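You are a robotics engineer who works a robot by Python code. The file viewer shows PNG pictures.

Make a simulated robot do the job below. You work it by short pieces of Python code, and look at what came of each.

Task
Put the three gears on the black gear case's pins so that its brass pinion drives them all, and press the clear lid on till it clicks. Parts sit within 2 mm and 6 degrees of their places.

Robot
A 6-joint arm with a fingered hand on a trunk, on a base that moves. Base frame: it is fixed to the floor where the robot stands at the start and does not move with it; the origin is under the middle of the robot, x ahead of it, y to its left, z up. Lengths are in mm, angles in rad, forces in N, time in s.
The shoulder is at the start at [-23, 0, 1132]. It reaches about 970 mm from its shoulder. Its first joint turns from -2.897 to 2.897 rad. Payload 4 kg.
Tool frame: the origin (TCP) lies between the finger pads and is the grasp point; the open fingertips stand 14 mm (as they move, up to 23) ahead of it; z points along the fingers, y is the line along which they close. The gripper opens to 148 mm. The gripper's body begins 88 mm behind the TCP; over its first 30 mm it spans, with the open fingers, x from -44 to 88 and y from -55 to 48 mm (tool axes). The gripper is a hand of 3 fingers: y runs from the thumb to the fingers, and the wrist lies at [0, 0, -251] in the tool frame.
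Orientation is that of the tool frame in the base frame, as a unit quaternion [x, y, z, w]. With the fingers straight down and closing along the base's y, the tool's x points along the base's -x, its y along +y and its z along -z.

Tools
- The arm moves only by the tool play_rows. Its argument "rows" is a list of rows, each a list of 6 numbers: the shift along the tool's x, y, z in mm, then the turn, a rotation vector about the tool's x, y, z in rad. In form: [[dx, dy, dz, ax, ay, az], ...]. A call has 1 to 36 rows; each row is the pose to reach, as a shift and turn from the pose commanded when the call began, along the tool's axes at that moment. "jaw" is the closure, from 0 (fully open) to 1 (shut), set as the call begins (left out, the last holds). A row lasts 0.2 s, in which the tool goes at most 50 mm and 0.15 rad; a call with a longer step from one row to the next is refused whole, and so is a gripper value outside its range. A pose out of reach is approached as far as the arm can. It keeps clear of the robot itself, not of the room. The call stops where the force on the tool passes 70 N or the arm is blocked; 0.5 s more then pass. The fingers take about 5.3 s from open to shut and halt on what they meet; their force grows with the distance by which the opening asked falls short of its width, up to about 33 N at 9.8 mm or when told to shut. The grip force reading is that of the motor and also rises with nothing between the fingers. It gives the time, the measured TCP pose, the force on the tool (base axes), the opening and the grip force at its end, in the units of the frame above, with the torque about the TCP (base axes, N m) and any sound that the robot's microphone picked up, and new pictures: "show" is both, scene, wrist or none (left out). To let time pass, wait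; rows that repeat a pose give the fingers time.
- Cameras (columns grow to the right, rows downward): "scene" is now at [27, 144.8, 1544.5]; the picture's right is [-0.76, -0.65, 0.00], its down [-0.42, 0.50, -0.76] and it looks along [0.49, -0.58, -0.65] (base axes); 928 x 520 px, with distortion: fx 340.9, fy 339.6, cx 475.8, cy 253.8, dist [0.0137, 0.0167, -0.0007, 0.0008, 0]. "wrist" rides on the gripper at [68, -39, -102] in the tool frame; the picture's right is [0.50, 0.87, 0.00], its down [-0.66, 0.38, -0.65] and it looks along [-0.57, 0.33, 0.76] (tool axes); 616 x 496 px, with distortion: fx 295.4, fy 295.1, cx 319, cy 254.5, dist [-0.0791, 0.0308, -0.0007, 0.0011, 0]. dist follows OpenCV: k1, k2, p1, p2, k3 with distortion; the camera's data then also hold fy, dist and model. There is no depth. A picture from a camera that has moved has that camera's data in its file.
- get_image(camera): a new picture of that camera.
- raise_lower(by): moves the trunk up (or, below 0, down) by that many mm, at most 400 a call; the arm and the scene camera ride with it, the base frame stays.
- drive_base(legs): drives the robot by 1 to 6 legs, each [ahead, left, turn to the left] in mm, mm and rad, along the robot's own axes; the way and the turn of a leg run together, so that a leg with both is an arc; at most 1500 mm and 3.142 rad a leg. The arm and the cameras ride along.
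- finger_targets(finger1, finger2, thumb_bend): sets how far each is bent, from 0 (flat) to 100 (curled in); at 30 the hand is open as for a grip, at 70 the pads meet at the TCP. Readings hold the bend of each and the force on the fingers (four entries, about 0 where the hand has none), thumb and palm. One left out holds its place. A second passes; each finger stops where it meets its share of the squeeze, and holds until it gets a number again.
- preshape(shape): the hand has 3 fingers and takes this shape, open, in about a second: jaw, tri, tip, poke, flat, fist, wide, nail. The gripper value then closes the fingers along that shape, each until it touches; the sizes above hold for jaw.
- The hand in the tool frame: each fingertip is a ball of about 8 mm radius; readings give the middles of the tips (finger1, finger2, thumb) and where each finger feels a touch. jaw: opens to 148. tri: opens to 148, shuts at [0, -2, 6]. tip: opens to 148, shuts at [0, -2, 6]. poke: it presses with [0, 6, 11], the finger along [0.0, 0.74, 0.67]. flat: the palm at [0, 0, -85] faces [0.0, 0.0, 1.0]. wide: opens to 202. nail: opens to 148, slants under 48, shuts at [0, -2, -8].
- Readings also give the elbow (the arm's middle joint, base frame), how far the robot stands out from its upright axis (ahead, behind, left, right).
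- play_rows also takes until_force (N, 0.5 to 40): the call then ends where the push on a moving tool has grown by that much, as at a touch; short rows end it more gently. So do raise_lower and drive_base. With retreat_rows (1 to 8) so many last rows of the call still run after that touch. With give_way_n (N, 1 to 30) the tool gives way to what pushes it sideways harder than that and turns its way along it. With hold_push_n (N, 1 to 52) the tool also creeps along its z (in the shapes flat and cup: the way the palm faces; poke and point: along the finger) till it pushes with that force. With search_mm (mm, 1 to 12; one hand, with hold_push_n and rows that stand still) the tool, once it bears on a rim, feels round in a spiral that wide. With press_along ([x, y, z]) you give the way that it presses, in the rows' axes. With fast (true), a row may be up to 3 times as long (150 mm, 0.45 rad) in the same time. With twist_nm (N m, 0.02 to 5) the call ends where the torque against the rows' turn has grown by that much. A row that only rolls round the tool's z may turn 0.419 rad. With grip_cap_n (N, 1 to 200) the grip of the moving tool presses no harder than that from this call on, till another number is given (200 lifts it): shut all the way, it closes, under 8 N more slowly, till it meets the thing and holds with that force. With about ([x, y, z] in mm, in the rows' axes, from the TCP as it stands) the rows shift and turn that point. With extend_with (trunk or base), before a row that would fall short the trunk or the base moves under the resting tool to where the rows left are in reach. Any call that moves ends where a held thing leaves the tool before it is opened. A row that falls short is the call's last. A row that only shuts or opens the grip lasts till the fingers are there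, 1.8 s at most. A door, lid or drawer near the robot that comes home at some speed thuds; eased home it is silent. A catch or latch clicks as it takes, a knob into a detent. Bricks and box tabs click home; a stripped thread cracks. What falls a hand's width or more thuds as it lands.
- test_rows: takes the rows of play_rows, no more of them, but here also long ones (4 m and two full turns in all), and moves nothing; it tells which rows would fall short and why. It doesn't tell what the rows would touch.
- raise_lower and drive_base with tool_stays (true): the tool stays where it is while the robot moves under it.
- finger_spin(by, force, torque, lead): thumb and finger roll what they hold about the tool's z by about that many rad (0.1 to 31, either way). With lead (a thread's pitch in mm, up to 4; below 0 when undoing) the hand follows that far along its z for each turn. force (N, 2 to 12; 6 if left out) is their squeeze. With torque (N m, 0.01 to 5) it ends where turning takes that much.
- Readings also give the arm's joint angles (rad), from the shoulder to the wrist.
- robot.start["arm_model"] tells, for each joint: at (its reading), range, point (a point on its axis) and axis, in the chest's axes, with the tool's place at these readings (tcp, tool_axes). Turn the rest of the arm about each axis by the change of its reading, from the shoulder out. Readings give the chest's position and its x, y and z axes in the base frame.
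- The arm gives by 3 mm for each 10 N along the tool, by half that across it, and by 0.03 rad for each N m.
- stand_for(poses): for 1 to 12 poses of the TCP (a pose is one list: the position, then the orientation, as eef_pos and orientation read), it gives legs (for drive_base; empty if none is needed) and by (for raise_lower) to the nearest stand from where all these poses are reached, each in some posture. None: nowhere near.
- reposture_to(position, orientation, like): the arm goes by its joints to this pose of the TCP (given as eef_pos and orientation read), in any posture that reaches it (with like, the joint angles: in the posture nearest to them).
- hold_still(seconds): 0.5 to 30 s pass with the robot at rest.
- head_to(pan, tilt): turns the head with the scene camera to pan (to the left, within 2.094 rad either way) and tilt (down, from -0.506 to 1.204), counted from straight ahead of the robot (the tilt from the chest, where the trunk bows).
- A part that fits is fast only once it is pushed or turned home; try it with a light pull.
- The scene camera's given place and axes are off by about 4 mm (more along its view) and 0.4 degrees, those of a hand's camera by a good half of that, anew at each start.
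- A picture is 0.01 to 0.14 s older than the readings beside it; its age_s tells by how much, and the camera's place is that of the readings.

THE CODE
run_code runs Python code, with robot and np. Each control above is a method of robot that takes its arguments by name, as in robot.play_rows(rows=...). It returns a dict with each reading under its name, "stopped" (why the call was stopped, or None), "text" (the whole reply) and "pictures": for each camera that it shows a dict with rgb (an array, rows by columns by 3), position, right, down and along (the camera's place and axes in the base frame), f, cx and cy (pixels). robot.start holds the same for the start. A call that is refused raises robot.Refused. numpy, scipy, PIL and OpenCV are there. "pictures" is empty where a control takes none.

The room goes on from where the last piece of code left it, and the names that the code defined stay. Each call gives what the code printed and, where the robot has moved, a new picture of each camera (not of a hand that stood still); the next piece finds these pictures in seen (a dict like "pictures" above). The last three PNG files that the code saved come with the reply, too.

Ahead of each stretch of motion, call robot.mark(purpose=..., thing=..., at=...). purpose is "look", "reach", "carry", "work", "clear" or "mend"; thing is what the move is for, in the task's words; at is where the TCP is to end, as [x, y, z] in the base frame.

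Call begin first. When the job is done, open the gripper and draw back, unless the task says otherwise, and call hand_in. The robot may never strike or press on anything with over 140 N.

Request:
begin()

```text
The code runs in /workdir/runs/start0.
time: 0.0
eef_pos: [198.4, -283.6, 1213.0]
orientation: [0.0, 1.0, 0.0, 0.0]
ft_force: [0.1, -0.4, 0.2]
moment: [0.01, -0.03, 0.01]
finger_gap: 147.9
grasp_force: 0.0
shape: jaw
bend: [30.0, 30.0, 30.0]
finger forces: [0.0, 0.2, 0.0, 0.0, 0.1, 0.0]
fingertips: [[70.8, 40.8, 6.5], [-71.5, 41.1, 6.4], [-0.5, -82.1, 6.3]]
joint angles: [1.014, -0.136, 0.0, 1.874, 0.11, 1.339, -2.606]
elbow: [20.2, 9.2, 1505.9]
trunk travel left (down, up): [-281.0, 36.0]
robot x, y, heading: [-3.5, -0.6, 0.004]
stands out: [280.0, 274.0, 358.0, 374.0]
chest position: [-52.1, 0.5, 1136.0]
chest axes: [[0.992, 0.0, -0.126], [0.0, 1.0, 0.0], [0.126, 0.0, 0.992]]
head pan, tilt: [-0.869, 0.712]
at 0 s; pictures: scene, wrist
```

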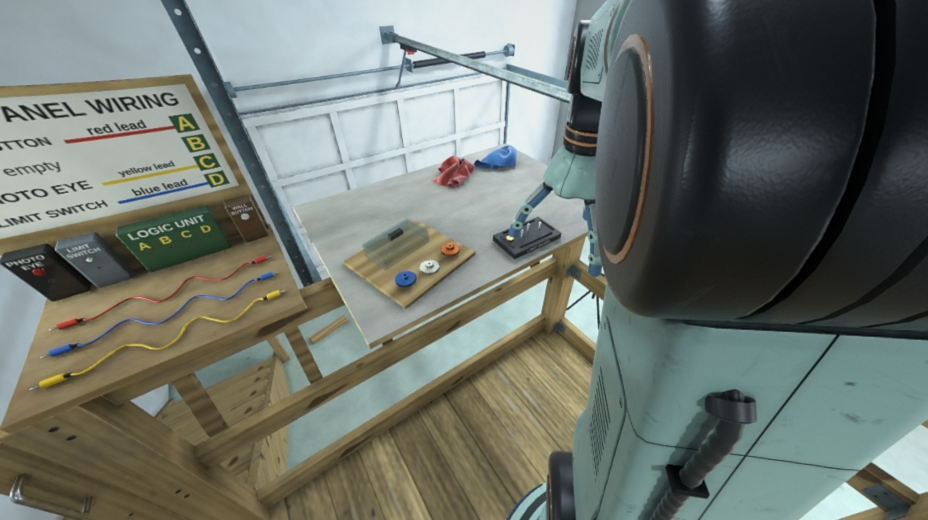

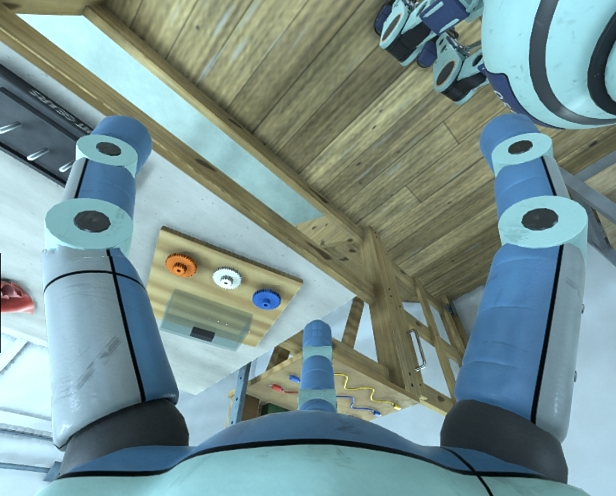

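```python
import numpy as np, cv2
from PIL import Image
s=robot.start
for k,v in s.items():
    if k not in('pictures','text'): print(k,v)
for c,p in s['pictures'].items():
    print(c,{k:v for k,v in p.items() if k!='rgb'})
def crop(p,x0,y0,x1,y1,sc,name):
    rgb=p['rgb'] if isinstance(p,dict) else p
    im=Image.fromarray(np.asarray(rgb).astype(np.uint8)).crop((x0,y0,x1,y1)).resize((int((x1-x0)*sc),int((y1-y0)*sc)),Image.BICUBIC)
    im.save(name)
crop(s['pictures']['scene'],330,190,590,320,5,'a.png')
crop(s['pictures']['wrist'],130,210,330,370,5,'b.png')
```

```text
stopped None
time 0.0
eef_pos [198.4, -283.6, 1213.0]
orientation [0.0, 1.0, 0.0, 0.0]
ft_force [0.1, -0.4, 0.2]
moment [0.01, -0.03, 0.01]
finger_gap 147.9
grasp_force 0.0
shape jaw
bend [30.0, 30.0, 30.0]
finger forces [0.0, 0.2, 0.0, 0.0, 0.1, 0.0]
fingertips [[70.8, 40.8, 6.5], [-71.5, 41.1, 6.4], [-0.5, -82.1, 6.3]]
joint angles [1.014, -0.136, 0.0, 1.874, 0.11, 1.339, -2.606]
elbow [20.2, 9.2, 1505.9]
trunk travel left (down, up) [-281.0, 36.0]
robot x, y, heading [-3.5, -0.6, 0.004]
stands out [280.0, 274.0, 358.0, 374.0]
chest position [-52.1, 0.5, 1136.0]
chest axes [[0.992, 0.0, -0.126], [0.0, 1.0, 0.0], [0.126, 0.0, 0.992]]
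head pan, tilt [-0.869, 0.712]
arm_model {'at': [1.01334, -0.13596, 0.0, 1.87361, 0.1103, 1.33814, -2.60613], 'range': [[-2.86234, 2.86234], [-1.46608, 2.05949], [0.0, 0.0], [0.03491, 2.56563], [-2.86234, 2.86234], [-2.00713, 2.00713], [-3.00197, 3.00197]], 'point': [[30.0, 0.0, -167.5], [30.0, 0.0, 0.0], [21.9, 12.9, 111.3], [23.1, 11.1, 376.1], [84.1, -86.8, 395.2], [206.7, -283.4, 356.2], [215.6, -283.4, 286.7]], 'axis': [[0.0, 0.0, -1.0], [0.8486, 0.5291, 0.0], [0.0, 0.0, 0.0], [0.8486, 0.5291, 0.0], [0.5217, -0.8368, -0.1661], [0.8531, 0.5103, 0.1086], [0.1263, 0.0, -0.992]], 'slides': [False, False, False, False, False, False, False], 'tcp': [238.4, -283.4, 107.5], 'tool_axes': [[-0.992, 0.0, -0.1263], [0.0, 1.0, 0.0], [0.1263, 0.0, -0.992]]}
scene {'position': array([  27. ,  144.8, 1544.5]), 'right': array([-0.7633, -0.646 ,  0.    ]), 'down': array([-0.4218,  0.4984, -0.7575]), 'along': array([ 0.4893, -0.5782, -0.6529]), 'f': 340.9, 'cx': 475.8, 'cy': 253.8, 'fy': 339.6, 'dist': array([ 0.0137,  0.0167, -0.0007,  0.0008,  0.    ]), 'model': 'radial', 'age_s': 0.02}
wrist {'position': array([ 130.8, -322.3, 1314.8]), 'right': array([-4.986e-01,  8.668e-01,  5.000e-04]), 'down': array([0.656 , 0.3769, 0.6539]), 'along': array([ 0.5667,  0.3264, -0.7566]), 'f': 295.4, 'cx': 319.0, 'cy': 254.5, 'fy': 295.1, 'dist': array([-0.0791,  0.0308, -0.0007,  0.0011,  0.    ]), 'model': 'radial', 'age_s': 0.027}
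at 0 s; pictures: a.png, b.png
```

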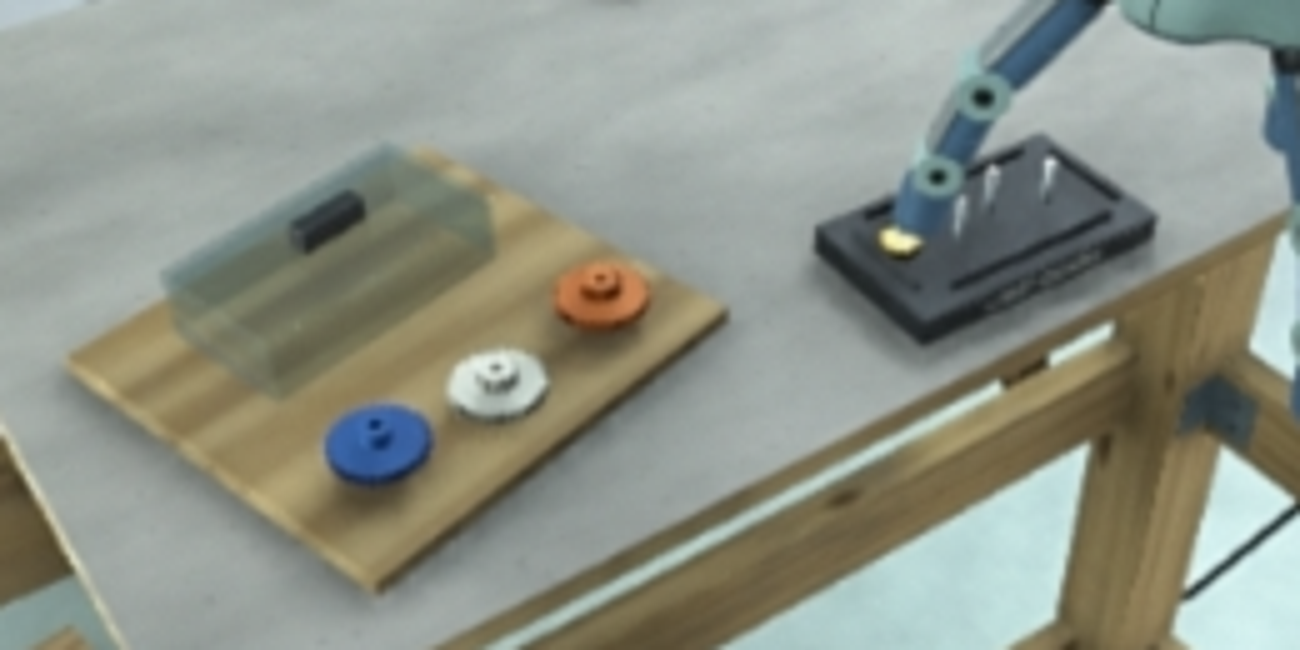

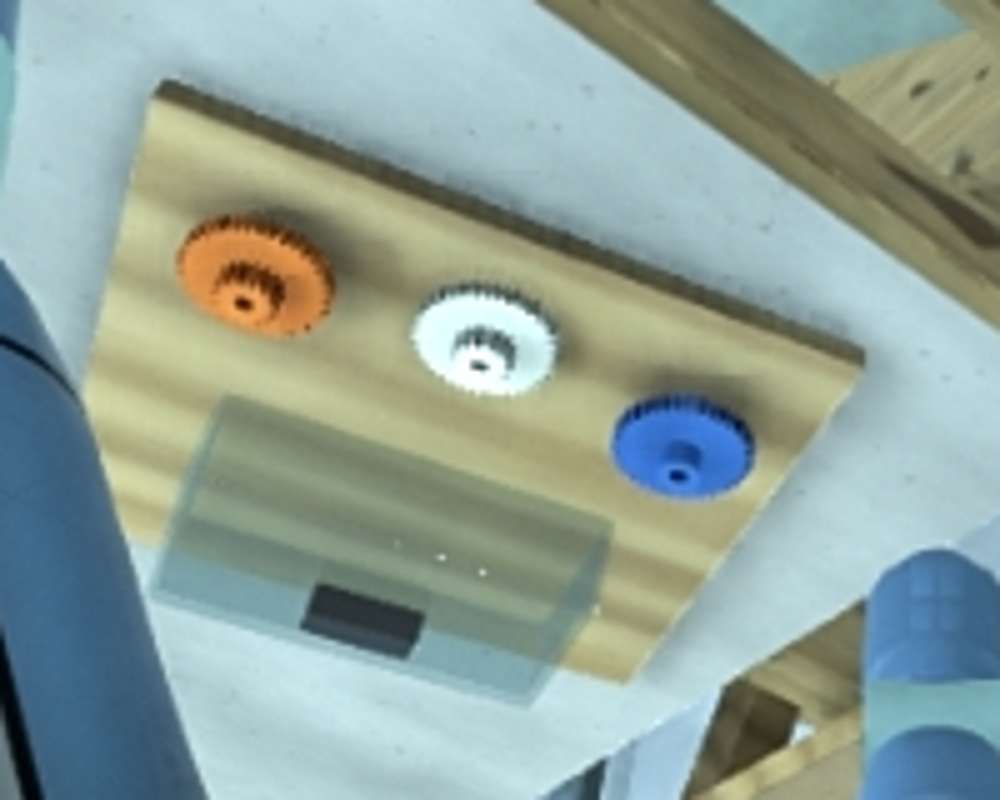

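```python
from scipy.spatial.transform import Rotation as Rot
from scipy.optimize import least_squares
np.set_printoptions(precision=2,suppress=True,linewidth=150)
def K(p): return np.array([[p['f'],0,p['cx']],[0,p.get('fy',p['f']),p['cy']],[0,0,1.]])
def Rc(p): return np.array([p['right'],p['down'],p['along']]).T
def ray(p,uv):
    n=cv2.undistortPointsIter(np.array([[uv]],float),K(p),np.array(p['dist'],float),None,None,(3,100,1e-9))[0,0]
    d=Rc(p)@np.array([n[0],n[1],1.]); return d/np.linalg.norm(d)
def proj(p,X):
    X=np.atleast_2d(np.array(X,float)); c=(X-np.array(p['position']))@Rc(p)
    uv,_=cv2.projectPoints(c.reshape(-1,1,3),np.zeros(3),np.zeros(3),K(p),np.array(p['dist'],float))
    return uv.reshape(-1,2)
def onz(p,uv,z):
    d=ray(p,uv);o=np.array(p['position']);return o+d*(z-o[2])/d[2]
def tri(*obs):
    A=np.zeros((3,3));b=np.zeros(3)
    for p,uv in obs:
        d=ray(p,uv);M=np.eye(3)-np.outer(d,d);A+=M;b+=M@np.array(p['position'])
    X=np.linalg.solve(A,b)
    return X,[np.round(proj(p,X)[0]-uv,1) for p,uv in obs]
S0=s['pictures']['scene'];W0=s['pictures']['wrist']
def u(x,y,x0,y0,sc): return np.array([x0+x/sc-0.5,y0+y/sc-0.5])
for n,a,b in [('orange',(602,277),(242,303)),('white',(497,369),(479,365)),('blue',(375,425),(678,476)),('board c1',(728,311),(155,95)),('board c2',(378,585),(864,365)),('board c3',(68,360),(625,686))]:
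    print(n,tri((S0,u(*a,330,190,5)),(W0,u(*b,130,210,5))))
crop(W0,0,50,160,210,6,'b.png')
crop(S0,480,205,570,270,12,'a.png')
```

```text
orange (array([ 546.45, -359.03,  957.84]), [array([-0.2, -0.5]), array([ 0.6, -0.7])])
white (array([ 544.89, -277.2 ,  948.1 ]), [array([-0.3, -0.7]), array([ 0.6, -0.9])])
blue (array([ 544.12, -197.28,  966.81]), [array([-0.2, -0.6]), array([ 0.5, -0.8])])
board c1 (array([ 499.03, -408.74,  927.67]), [array([-0.3, -0.7]), array([ 0.8, -1. ])])
board c2 (array([ 493.48, -148.77,  929.48]), [array([-0.3, -0.5]), array([ 0.4, -0.7])])
board c3 (array([ 741.12, -145.78,  931.97]), [array([-0.3, -1.1]), array([ 0.7, -1.1])])
at 0 s; pictures: b.png, a.png
```

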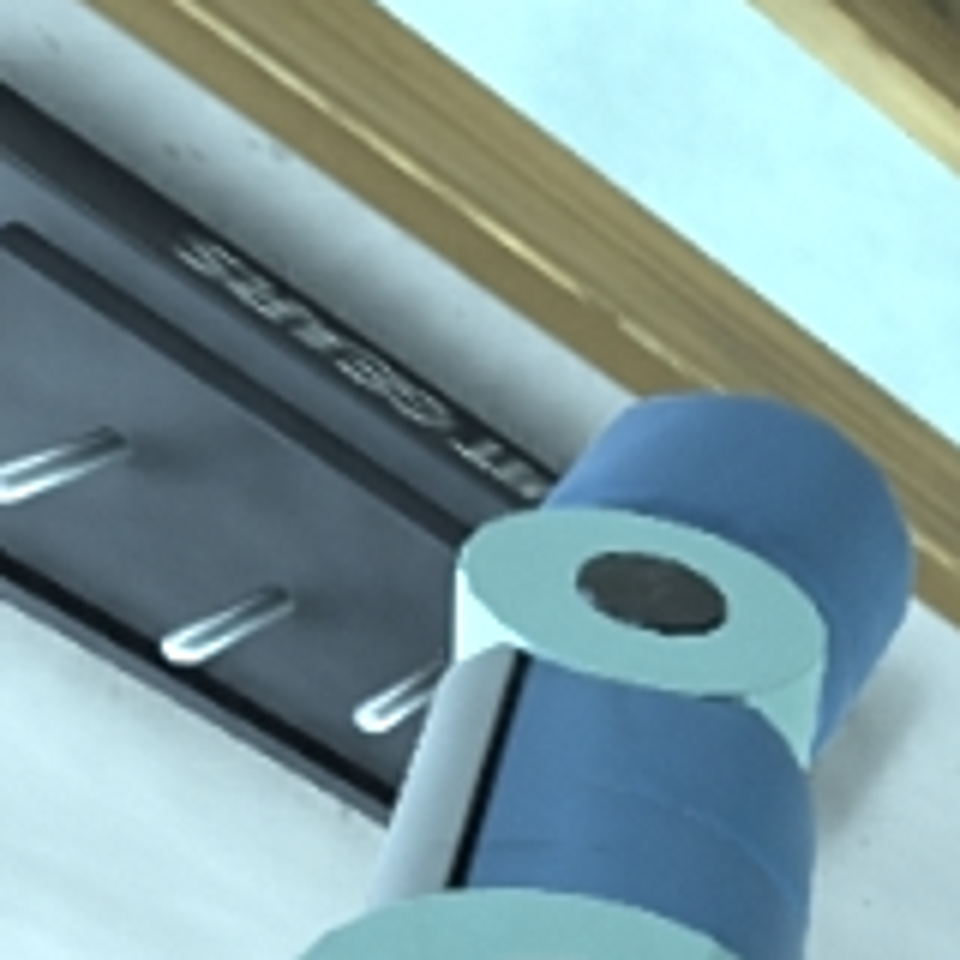

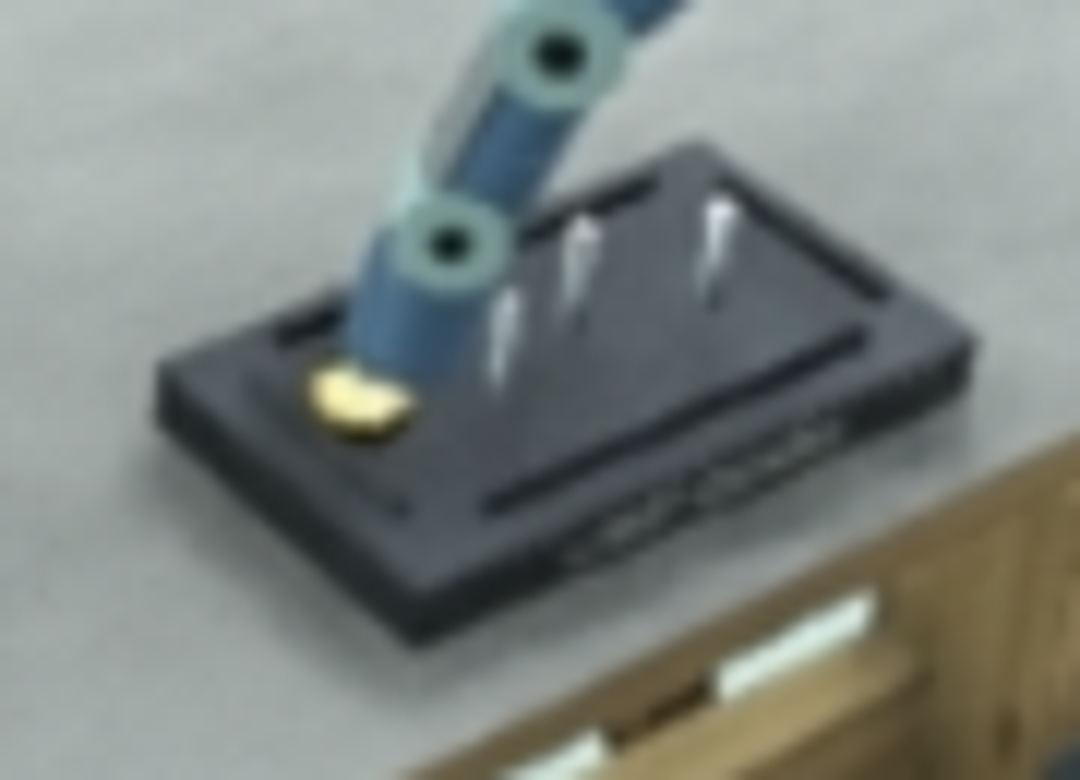

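```python
for n,a,b in [('pin1 top',(512,295),(370,718)),('pin2 top',(583,225),(180,648)),('pin3 top',(722,205),(2,488)),('pin2 base',(570,322),(280,598)),('pin3 base',(707,300),(115,440)),('rail end',(862,330),(15,235))]:
    print(n,tri((S0,u(*a,480,205,12)),(W0,u(*b,0,50,6))))
for n,a in [('c1',(158,362)),('c2',(420,600)),('c3',(978,335)),('c4',(695,140)),('pinion',(360,395))]:
    print(n,onz(S0,u(*a,480,205,12),936))
for n,a,b in [('knob',(328,212),(360,632)),('lid c',(161,273),(530,707)),('lid c',(385,143),(150,595)),('lid bottom',(278,398),(612,520)),('lid bottom',(497,250),(228,393))]:
    print(n,tri((S0,u(*a,330,190,5)),(W0,u(*b,130,210,5))))
for n,a in [('table',(369,344)),('table',(586,233)),('table',(295,208)),('t',(510,144))]:
    print(n,onz(S0,a,920))
```

```text
pin1 top (array([ 429.96, -534.16,  967.31]), [array([-0.1, -0.3]), array([ 0.5, -0.5])])
pin2 top (array([ 434.29, -571.26,  965.11]), [array([-0.1, -0.2]), array([ 0.5, -0.4])])
pin3 top (array([ 411.71, -597.5 ,  966.97]), [array([-0.1, -0.2]), array([ 0.4, -0.3])])
pin2 base (array([ 434.83, -571.48,  935.44]), [array([-0.1, -0.3]), array([ 0.5, -0.5])])
pin3 base (array([ 413.62, -600.97,  935.09]), [array([-0.1, -0.1]), array([ 0.3, -0.2])])
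rail end (array([ 375.64, -610.72,  938.25]), [array([-0., -0.]), array([ 0.1, -0. ])])
c1 [ 500.95 -491.61  936.  ]
c2 [ 400.59 -459.98  936.  ]
c3 [ 354.07 -629.96  936.  ]
c4 [ 452.78 -657.13  936.  ]
pinion [ 455.67 -512.75  936.  ]
knob (array([ 668.74, -276.25,  990.07]), [array([-0.1, -0.5]), array([ 0.5, -0.6])])
lid c (array([ 710.38, -195.21,  975.97]), [array([-0.1, -0.5]), array([ 0.4, -0.6])])
lid c (array([ 716.72, -355.16,  972.52]), [array([-0.1, -0.6]), array([ 0.7, -0.7])])
lid bottom (array([ 627.55, -197.58,  932.41]), [array([-0.1, -0.2]), array([ 0.1, -0.2])])
lid bottom (array([ 627.92, -356.2 ,  934.88]), [array([ 0., -0.]), array([ 0., -0.])])
table [477.72 -33.62 920.  ]
table [ 303.83 -696.13  920.  ]
table [1101.67 -199.38  920.  ]
t [  866.02 -1083.2    920.  ]
at 0 s; pictures: none, as the robot has not moved
```

```python
def quat_yaw(psi):
    return (Rot.from_euler('z',psi)*Rot.from_quat([0,1,0,0])).as_quat()
P=[(545,-277,945),(546,-359,955),(544,-197,962),(430,-534,950),(412,-598,965),(412,-598,1040),(669,-276,985),(669,-276,1060),(428,-560,1060)]
for psi in (0,-0.8,-1.57,0.8):
    try:
        r=robot.stand_for(poses=[list(p)+list(quat_yaw(psi)) for p in P]); print(psi,r['text'])
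    except Exception as e: print(psi,e)
for n,a in [('leg',(552,333)),('leg',(545,328)),('beam',(270,512)),('beam',(400,425)),('base',(520,505)),('base',(548,482))]:
    print(n,onz(S0,a,0),onz(S0,a,100),onz(S0,a,200))
Image.fromarray(S0['rgb']).resize((1856,1040),Image.BICUBIC).save('a.png')
Image.fromarray(W0['rgb']).resize((1232,992),Image.BICUBIC).save('b.png')
```

```text
0 legs: [[150.0, -150.0, 0.0]]
by: 0.0
-0.8 legs: [[150.0, -150.0, 0.0]]
by: 0.0
-1.57 legs: [[150.0, -150.0, 0.0]]
by: 0.0
0.8 legs: [[150.0, -150.0, 0.0]]
by: 0.0
leg [ 438.18 -984.21    0.  ] [ 411.56 -911.11  100.  ] [ 384.93 -838.01  200.  ]
leg [ 484.86 -988.39    0.  ] [ 455.22 -915.02  100.  ] [ 425.57 -841.65  200.  ]
beam [822.73 365.24   0.  ] [771.21 350.97 100.  ] [719.69 336.69 200.  ]
beam [ 694.73 -131.53    0.  ] [ 651.49 -113.63  100.  ] [608.26 -95.74 200.  ]
base [ 133.59 -234.17    0.  ] [ 126.69 -209.63  100.  ] [ 119.79 -185.09  200.  ]
base [  92.11 -364.63    0.  ] [  87.89 -331.65  100.  ] [  83.67 -298.67  200.  ]
at 0 s; pictures: scene, wrist, a.png, b.png
```

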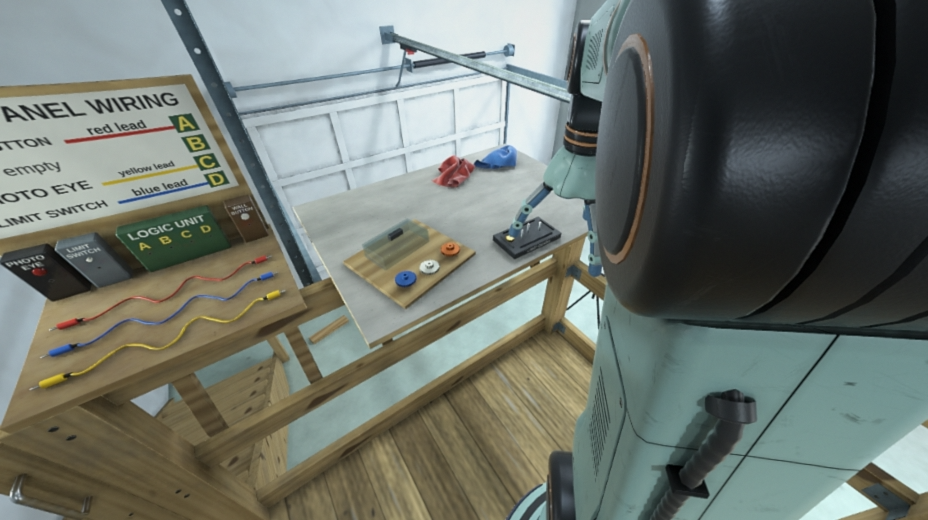

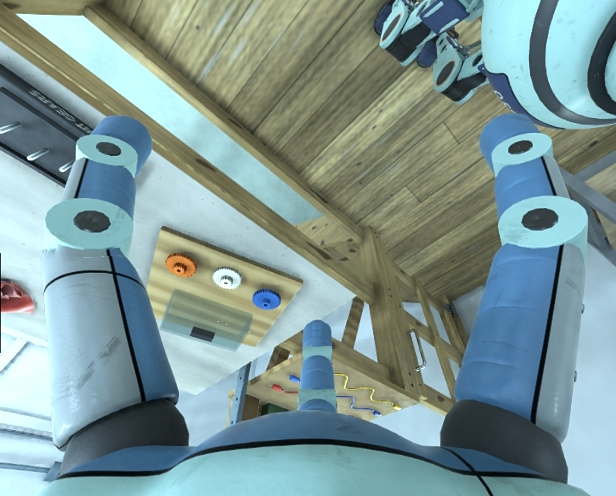

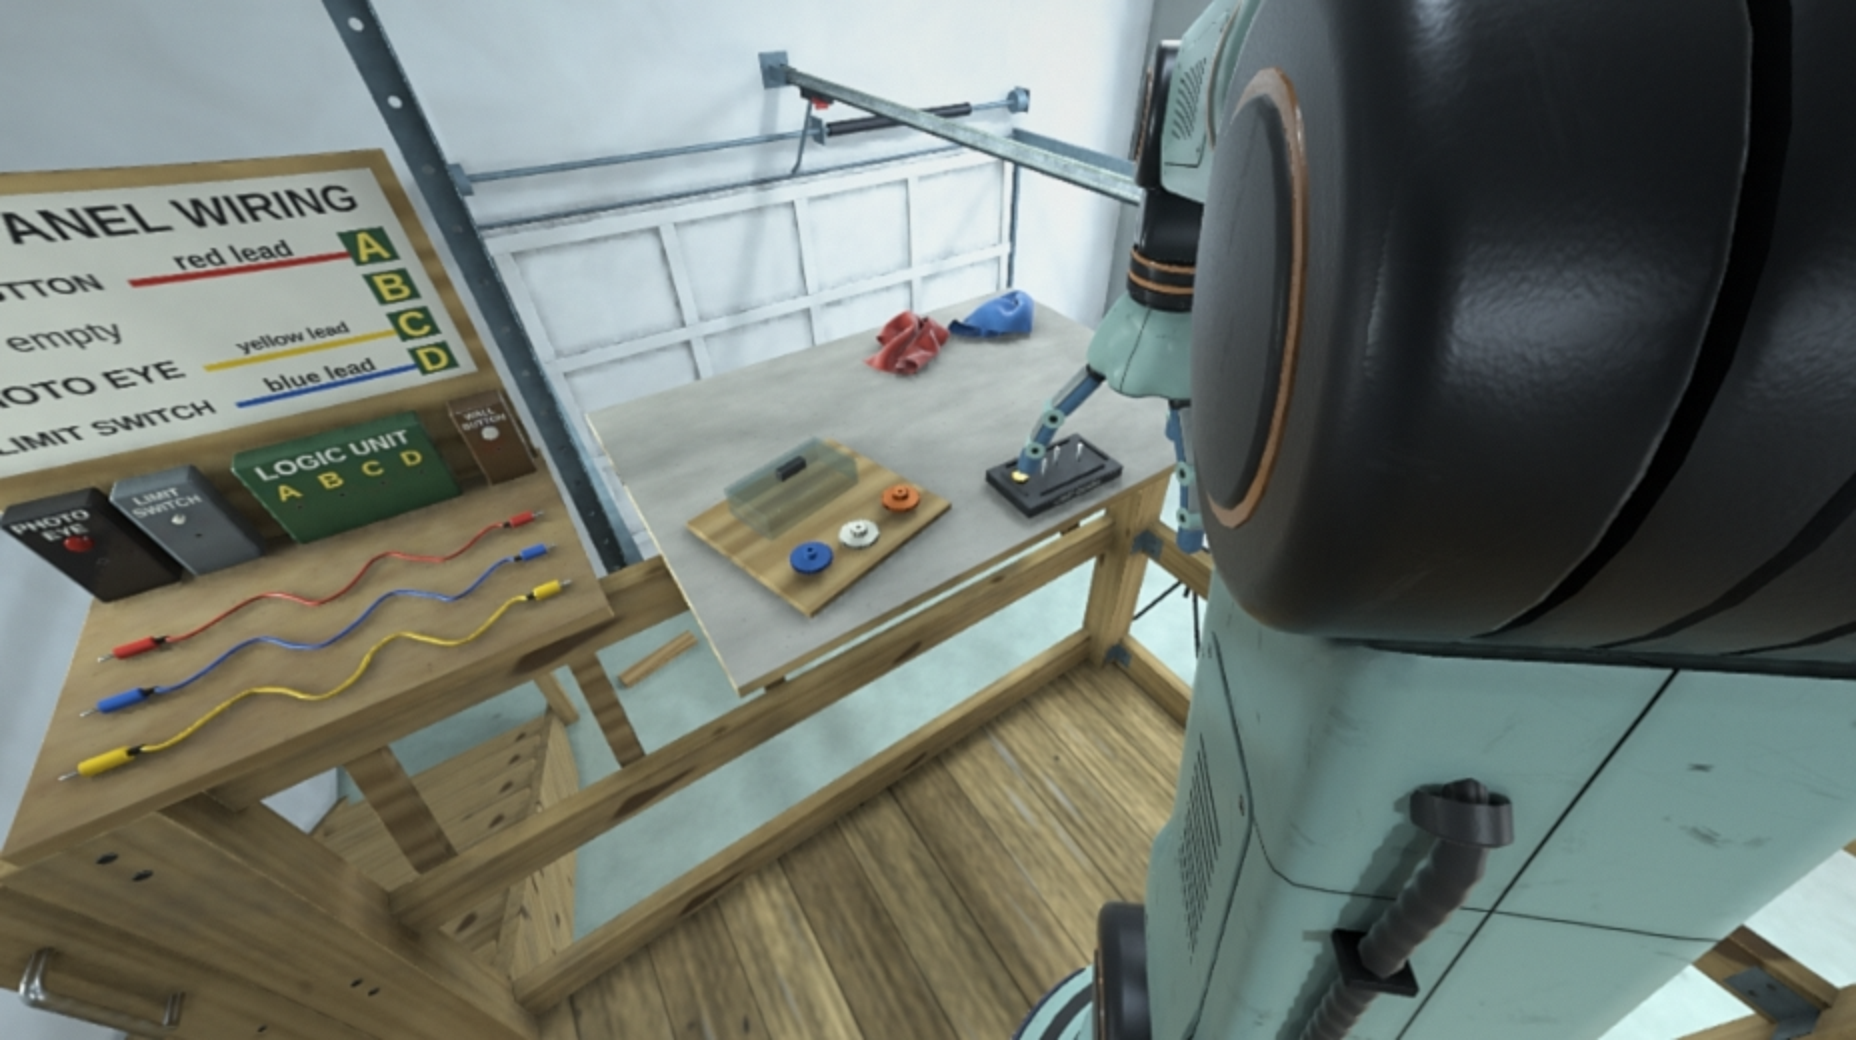

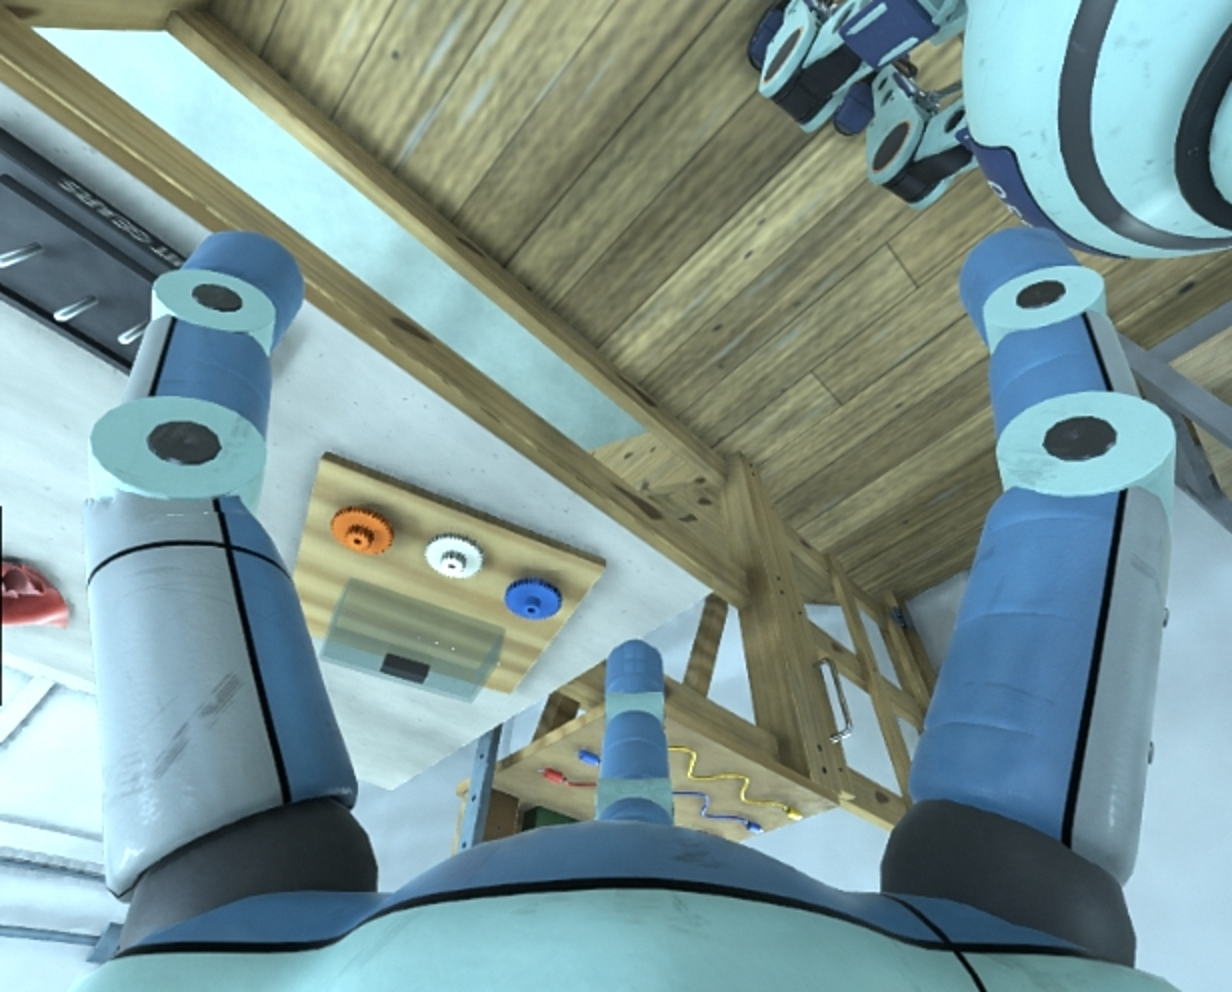

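```python
LOG=[]
def brief(r):
    print({k:r[k] for k in ('stopped','time','eef_pos','orientation','ft_force','moment','finger_gap','grasp_force','bend','finger forces','fingertips') if k in r})
robot.mark(purpose='reach',thing='white gear',at=[329,-523,1213])
r=robot.drive_base(legs=[[130,-240,0]])
print(r['text'])
```

```text
time: 2.8
eef_pos: [325.3, -521.0, 1212.7]
orientation: [0.001, 1.0, 0.0, 0.0]
ft_force: [-0.5, -0.1, 0.5]
moment: [0.0, -0.02, -0.03]
finger_gap: 147.9
grasp_force: 0.0
shape: jaw
bend: [30.0, 30.0, 30.0]
finger forces: [0.0, 0.0, 0.0, 0.0, 0.1, 0.1]
fingertips: [[70.8, 40.8, 6.5], [-71.5, 41.1, 6.4], [-0.5, -82.1, 6.3]]
joint angles: [1.014, -0.136, 0.0, 1.873, 0.11, 1.339, -2.606]
elbow: [146.4, -227.1, 1508.3]
trunk travel left (down, up): [-280.0, 36.0]
robot x, y, heading: [128.9, -237.8, 0.001]
stands out: [280.0, 274.0, 359.0, 374.0]
chest position: [74.1, -239.0, 1135.6]
chest axes: [[0.9921, -0.0016, -0.1256], [0.0015, 1.0, -0.0006], [0.1256, 0.0004, 0.9921]]
head pan, tilt: [-0.869, 0.712]
at 3 s; pictures: scene, wrist
```

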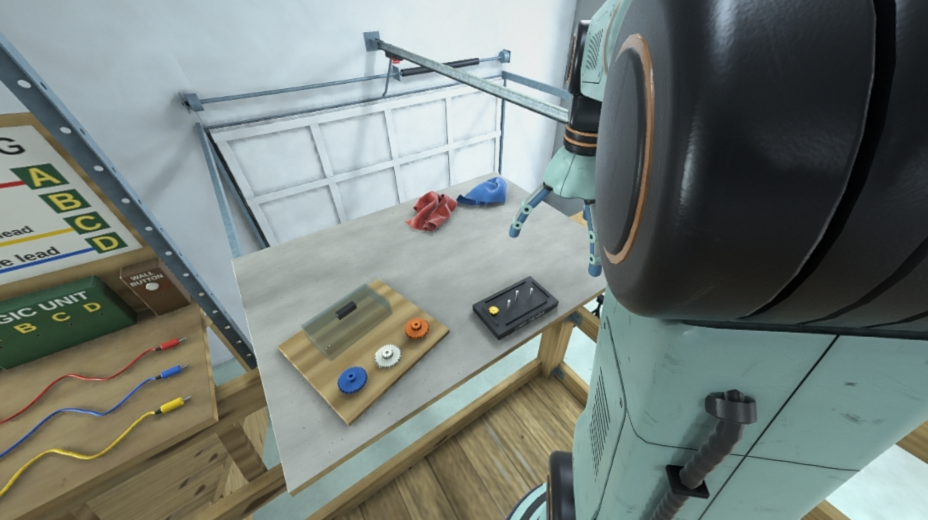

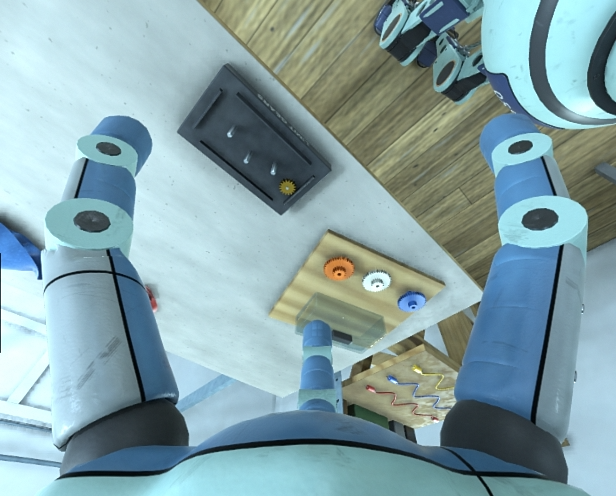

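```python
S1=seen['scene'];W1=seen['wrist'];R1=r
crop(W1,170,55,340,225,6,'a.png')
crop(W1,310,245,440,360,8,'b.png')
crop(S1,290,265,570,405,5,'c.png')
print({k:v for k,v in W1.items() if k!='rgb'})
```

```text
{'position': array([ 258.7, -561.6, 1314.8]), 'right': array([-0.5 ,  0.87, -0.  ]), 'down': array([0.65, 0.38, 0.66]), 'along': array([ 0.57,  0.33, -0.76]), 'f': 295.4, 'cx': 319.0, 'cy': 254.5, 'fy': 295.1, 'dist': array([-0.08,  0.03, -0.  ,  0.  ,  0.  ]), 'model': 'radial', 'age_s': 0.028}
at 3 s; pictures: a.png, b.png, c.png
```

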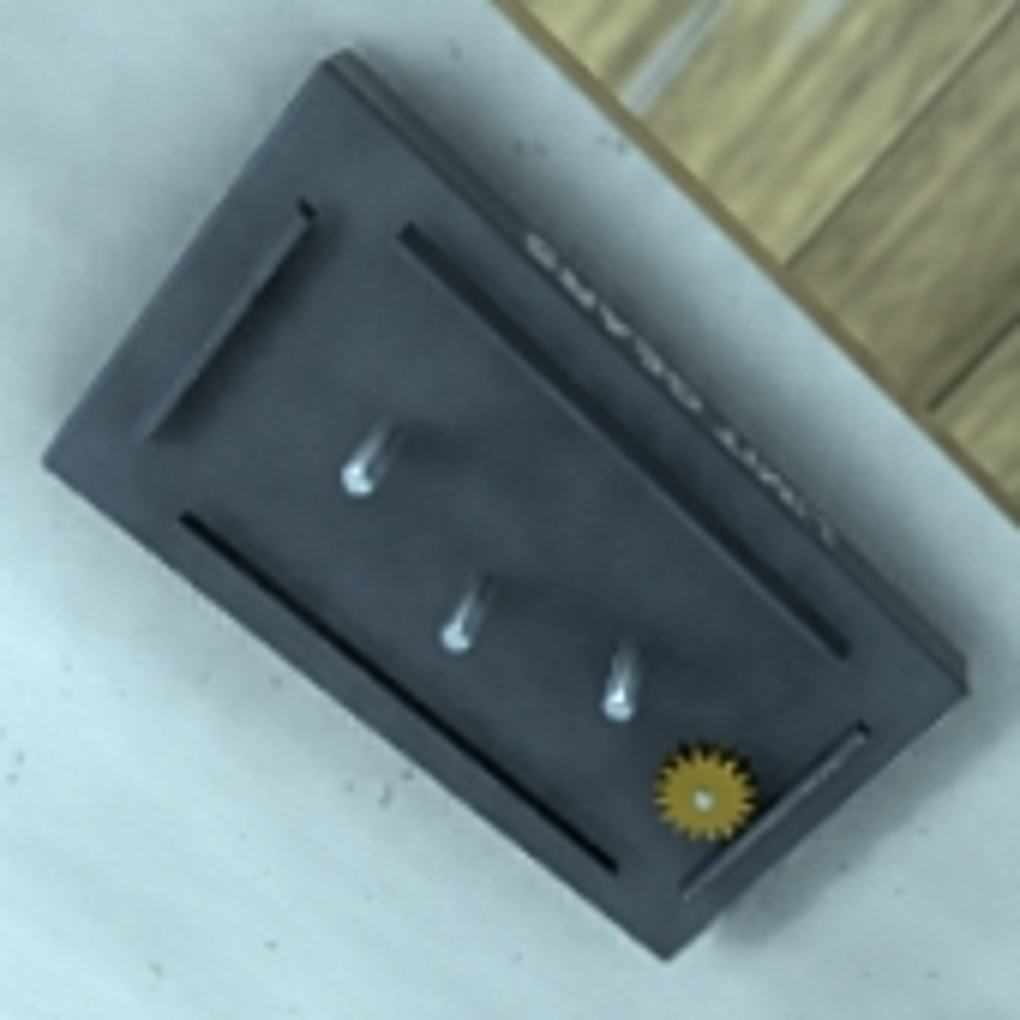

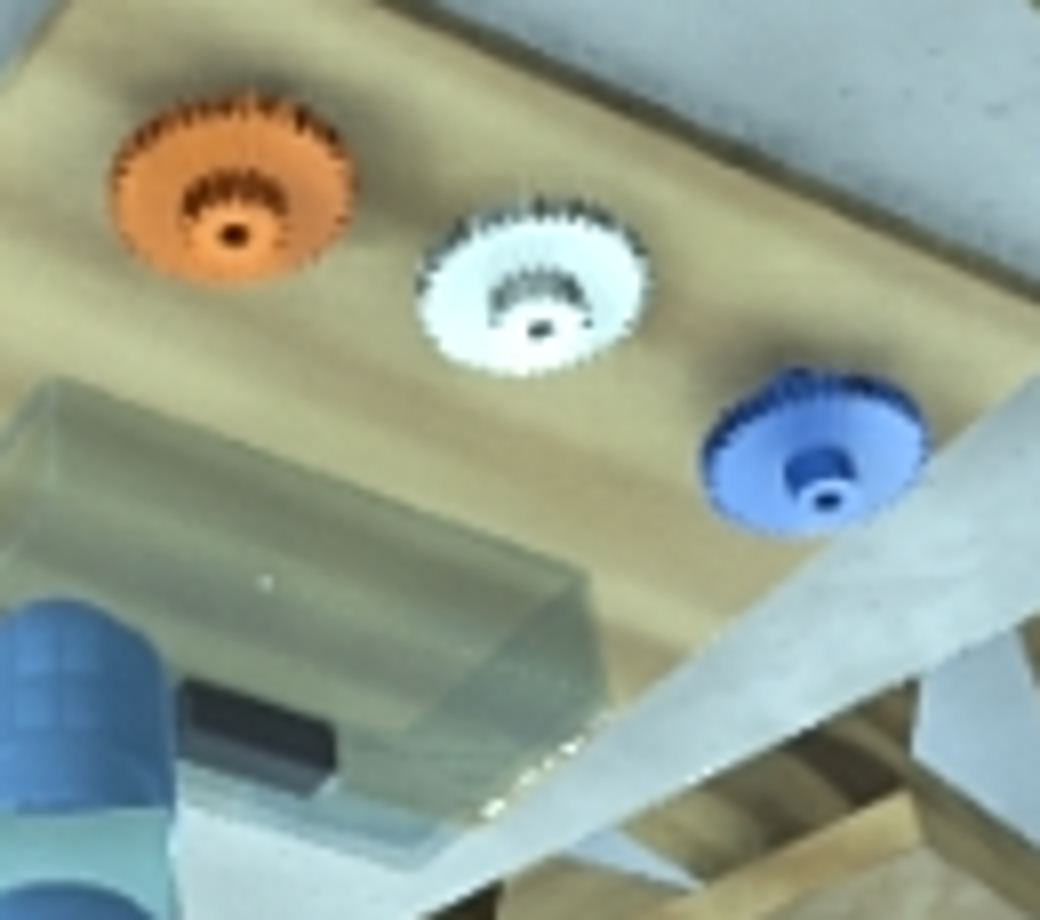

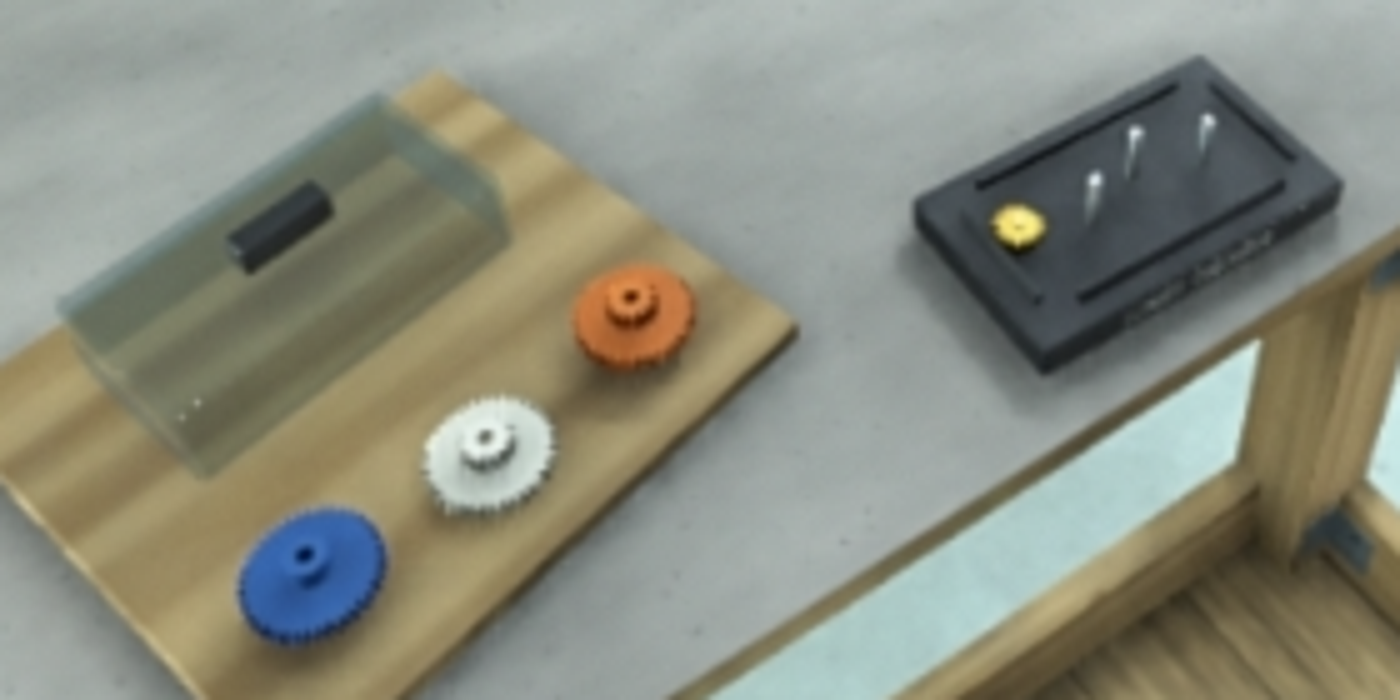

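```python
PIC={'S0':S0,'W0':W0,'S1':S1,'W1':W1}
OBS=[]
def add(pic,x0,y0,sc,**pts):
    for n,a in pts.items():
        OBS[:]=[o for o in OBS if not(o[0]==pic and o[1]==n)]
        OBS.append((pic,n,u(*a,x0,y0,sc)))
add('S0',330,190,5,orange=(602,277),white=(497,369),blue=(375,425),b1=(728,311),b2=(378,585),b3=(68,360))
add('W0',130,210,5,orange=(242,303),white=(479,365),blue=(678,476),b1=(155,95),b2=(864,365),b3=(625,686))
add('S0',480,205,12,p1=(512,297),p2=(583,227),p3=(722,207),c1=(158,362),c2=(420,600),c3=(978,335),c4=(695,140))
add('W0',0,50,6,p1=(372,716),p2=(182,646))
add('W1',170,55,6,p1=(618,705),p2=(456,637),p3=(358,479),pin=(704,799),c1=(667,962),c2=(970,691),c3=(324,62),c4=(42,462))
add('W1',310,245,8,orange=(234,234),white=(540,328),blue=(826,500))
add('S1',290,265,5,orange=(631,297),white=(485,437),blue=(304,554),b1=(798,325),p1=(1095,179),p2=(1136,132),p3=(1208,121),pin=(1019,226),c1=(914,202),c2=(1044,352),c3=(1343,183),c4=(1200,56))
def corr(p,d):
    R=Rc(p); U,_,Vt=np.linalg.svd(R);R=U@Vt
    R2=R@Rot.from_rotvec(d[3:6]).as_matrix()
    q=dict(p);q['position']=np.array(p['position'])+R@d[:3];q['right'],q['down'],q['along']=R2.T
    return q
CAL={'S':np.zeros(6),'W':np.zeros(6)};PT={}
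def ba(verbose=True,extra=None):
    names=sorted({o[1] for o in OBS if sum(1 for k in OBS if k[1]==o[1])>1})
    obs=[o for o in OBS if o[1] in names]
    pics=sorted({o[0] for o in obs})
    X0=[tri(*[(PIC[o[0]],o[2]) for o in obs if o[1]==n])[0] for n in names]
    x0=np.concatenate([np.zeros(12+6*len(pics)),np.ravel(X0)])
    sg=np.array([4,4,6,.007,.007,.007,2.2,2.2,3.5,.004,.004,.004]+[.2,.2,.2,.001,.001,.001]*len(pics))
    no=len(sg)
    def f(x):
        res=[x[:no]]; y=x[:no]*sg; X=x[no:].reshape(-1,3)
        for i,pn in enumerate(pics):
            q=corr(PIC[pn],(y[:6] if pn[0]=='S' else y[6:12])+y[12+6*i:18+6*i])
            oo=[o for o in obs if o[0]==pn]
            res.append(((proj(q,[X[names.index(o[1])] for o in oo])-np.array([o[2] for o in oo]))/0.35).ravel())
        if extra: res.append(extra(dict(zip(names,X)),y[:6],y[6:12]))
        return np.concatenate(res)
    sol=least_squares(f,x0,loss='soft_l1',f_scale=2)
    cov=np.linalg.inv(sol.jac.T@sol.jac);sd=np.sqrt(np.diag(cov))
    y=sol.x[:no]*sg;CAL['S']=y[:6];CAL['W']=y[6:12]
    for i,n in enumerate(names):
        PT[n]=sol.x[no+3*i:no+3+3*i]
        if verbose: print(n,PT[n],sd[no+3*i:no+3+3*i])
    print('calS',y[:3],np.degrees(y[3:6]),'calW',y[6:9],np.degrees(y[9:12]),'sdW',sd[6:9]*sg[6:9],np.degrees(sd[9:12]*sg[9:12]),'rms px',0.35*np.sqrt(np.mean(sol.fun[no:]**2)))
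    return sol
sol=ba()
for a,b in [('pin','p1'),('p1','p2'),('p2','p3'),('c1','c2'),('c2','c3'),('c3','c4'),('c4','c1')]:
    d=PT[b]-PT[a];print(a,b,np.hypot(*d[:2]),np.degrees(np.arctan2(d[1],d[0])))
```

```text
b1 [ 497.29 -406.86  930.93] [3.19 2.78 3.55]
b2 [ 493.11 -148.2   930.46] [3.15 2.79 3.39]
b3 [ 741.14 -144.73  932.87] [4.   3.02 4.04]
blue [ 543.67 -196.7   967.76] [3.03 2.77 3.28]
c1 [ 500.02 -488.82  939.77] [2.98 2.66 3.32]
c2 [ 401.61 -460.48  937.82] [2.86 2.61 3.16]
c3 [ 354.05 -629.28  937.37] [2.89 2.52 3.65]
c4 [ 453.58 -657.8   937.4 ] [3.1  2.6  3.83]
orange [ 545.67 -357.58  959.28] [2.97 2.71 3.21]
p1 [ 428.39 -530.91  969.75] [2.83 2.54 3.14]
p2 [ 430.99 -566.03  969.69] [2.85 2.53 3.21]
p3 [ 410.34 -594.32  969.59] [2.88 2.49 3.42]
pin [ 449.67 -502.3   948.72] [2.95 2.6  3.39]
white [ 544.26 -276.3   949.63] [3.02 2.75 3.25]
calS [ 1.98  0.12 -1.97] [ 0.16 -0.18  0.11] calW [-0.11  0.38  1.29] [ 0.1   0.14 -0.04] sdW [2.07 2.06 3.07] [0.21 0.18 0.13] rms px 0.14627155549147575
pin p1 35.65824556366544 -126.64570557138731
p1 p2 35.21653482146602 -85.75920676735191
p2 p3 35.01982457356658 -126.13189406950151
c1 c2 102.40965048378331 163.93313174148258
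c2 c3 175.36831881870035 -105.73575980805965
c3 c4 103.53877858631937 -15.988744822636063
c4 c1 175.23731177981225 74.63365280319032
at 3 s; pictures: none, as the robot has not moved
```

```python
CUR={'r':R1}
def Ryaw(deg): return Rot.from_euler('z',deg,degrees=True)*Rot.from_quat([0,1,0,0])
def pose(r=None):
    r=r or CUR['r']; return np.array(r['eef_pos'],float),Rot.from_quat(r['orientation'])
def ypr(r=None):
    p,R=pose(r); return (R*Rot.from_quat([0,1,0,0]).inv()).as_euler('zxy',degrees=True)
def mkrows(wps,R1=None,step=35,astep=0.11,nmin=2,hold=0,rad=25):
    p0,R0=pose(); R1=R1 if R1 is not None else R0
    pts=[p0]+[np.array(w,float) for w in wps]
    # round the corners
    path=[pts[0]]
    for i in range(1,len(pts)-1):
        a,b,c=pts[i-1:i+2];la=np.linalg.norm(b-a);lc=np.linalg.norm(c-b)
        A=b+(a-b)*min(rad,la/2)/la;C=b+(c-b)*min(rad*1.5,lc/2)/lc
        path+=[(1-t)**2*A+2*t*(1-t)*b+t*t*C for t in np.linspace(0,1,12)]
    path.append(pts[-1]);path=np.array(path)
    sl=np.r_[0,np.cumsum(np.linalg.norm(np.diff(path,axis=0),axis=1))]
    rv=(R0.inv()*R1).as_rotvec()
    n=int(max(nmin,np.ceil(1.3*sl[-1]/step),np.ceil(1.3*np.linalg.norm(rv)/astep)))
    t=np.arange(1,n+1)/n; f=0.4*t+0.6*(3*t*t-2*t**3)
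    rows=[]
    for k in f:
        p=np.array([np.interp(k*sl[-1],sl,path[:,j]) for j in range(3)])
        rows.append([float(v) for v in np.r_[R0.inv().apply(p-p0),rv*k]])
    return rows+[rows[-1]]*hold
def play(rows,**kw):
    r=robot.play_rows(rows=rows,**kw);CUR['r']=r;LOG.append(r)
    skip=('elbow','trunk travel','stands out','chest axes','head pan','shape','orientation')
    print('\n'.join(l for l in r['text'].split('\n') if not l.startswith(skip)));print('yaw,tilt',ypr(r));return r
rows=mkrows([(535,-285,1070),(544.3,-276.3,1020)],Ryaw(-50),step=45)
print(len(rows),robot.test_rows(rows=rows)['text'])
robot.mark(purpose='reach',thing='white gear',at=[544.3,-276.3,1020])
CUR['r']=robot.preshape(shape='tip')
rows=mkrows([(535,-285,1070),(544.3,-276.3,1020)],Ryaw(-50),step=45)
r=play(rows,jaw=0.72)
```

```text
12 every row is in reach
fingertips at the last pose, as now bent (base frame): [[530.0, -197.0, 1013.0], [621.0, -306.0, 1013.0], [481.0, -331.0, 1013.0]]
time: 6.6
eef_pos: [546.3, -275.4, 1018.8]
ft_force: [-0.2, -0.6, 0.0]
moment: [0.05, -0.01, -0.02]
finger_gap: 40.9
grasp_force: 0.0
bend: [59.0, 59.0, 59.0]
finger forces: [0.0, 0.0, 0.0, 0.0, 0.0, 0.1]
fingertips: [[25.4, 13.0, 6.4], [-25.4, 13.6, 5.9], [-1.0, -28.2, 5.7]]
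joint angles: [0.086, 0.213, 0.0, 1.963, 0.014, 0.843, -0.794]
joints allow a turn about the tool's z of: [3.665, -2.094]
robot x, y, heading: [129.1, -238.1, 0.001]
chest position: [75.5, -240.0, 1135.7]
yaw,tilt [-49.95  -0.11   0.3 ]
at 7 s; pictures: scene, wrist
```

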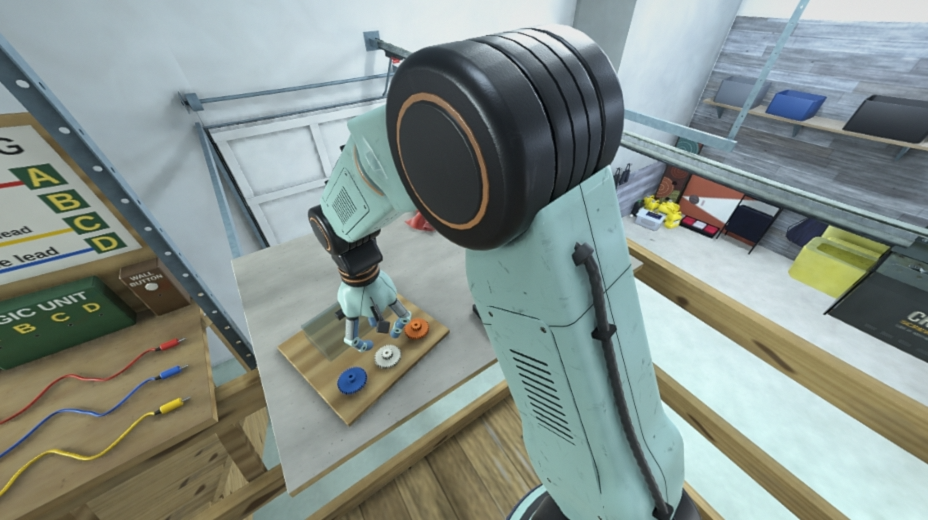

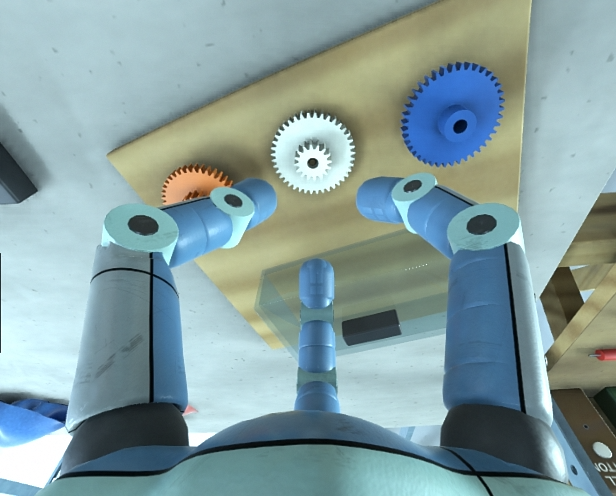

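```python
PIC['W2']=seen['wrist'];PIC['S2']=seen['scene'];RD={'W2':r}
crop(PIC['W2'],255,95,375,215,8,'a.png')
crop(PIC['W2'],390,50,520,180,8,'b.png')
crop(PIC['S2'],300,260,460,410,6,'c.png')
print(PIC['W2']['position'], proj(corr(PIC['W2'],CAL['W']),[PT['white'],PT['blue'],PT['b1']]))
```

```text
[ 473.4 -249.5 1121.5] [[317.32 164.58]
 [463.28 129.41]
 [113.44 156.19]]
at 7 s; pictures: a.png, b.png, c.png
```

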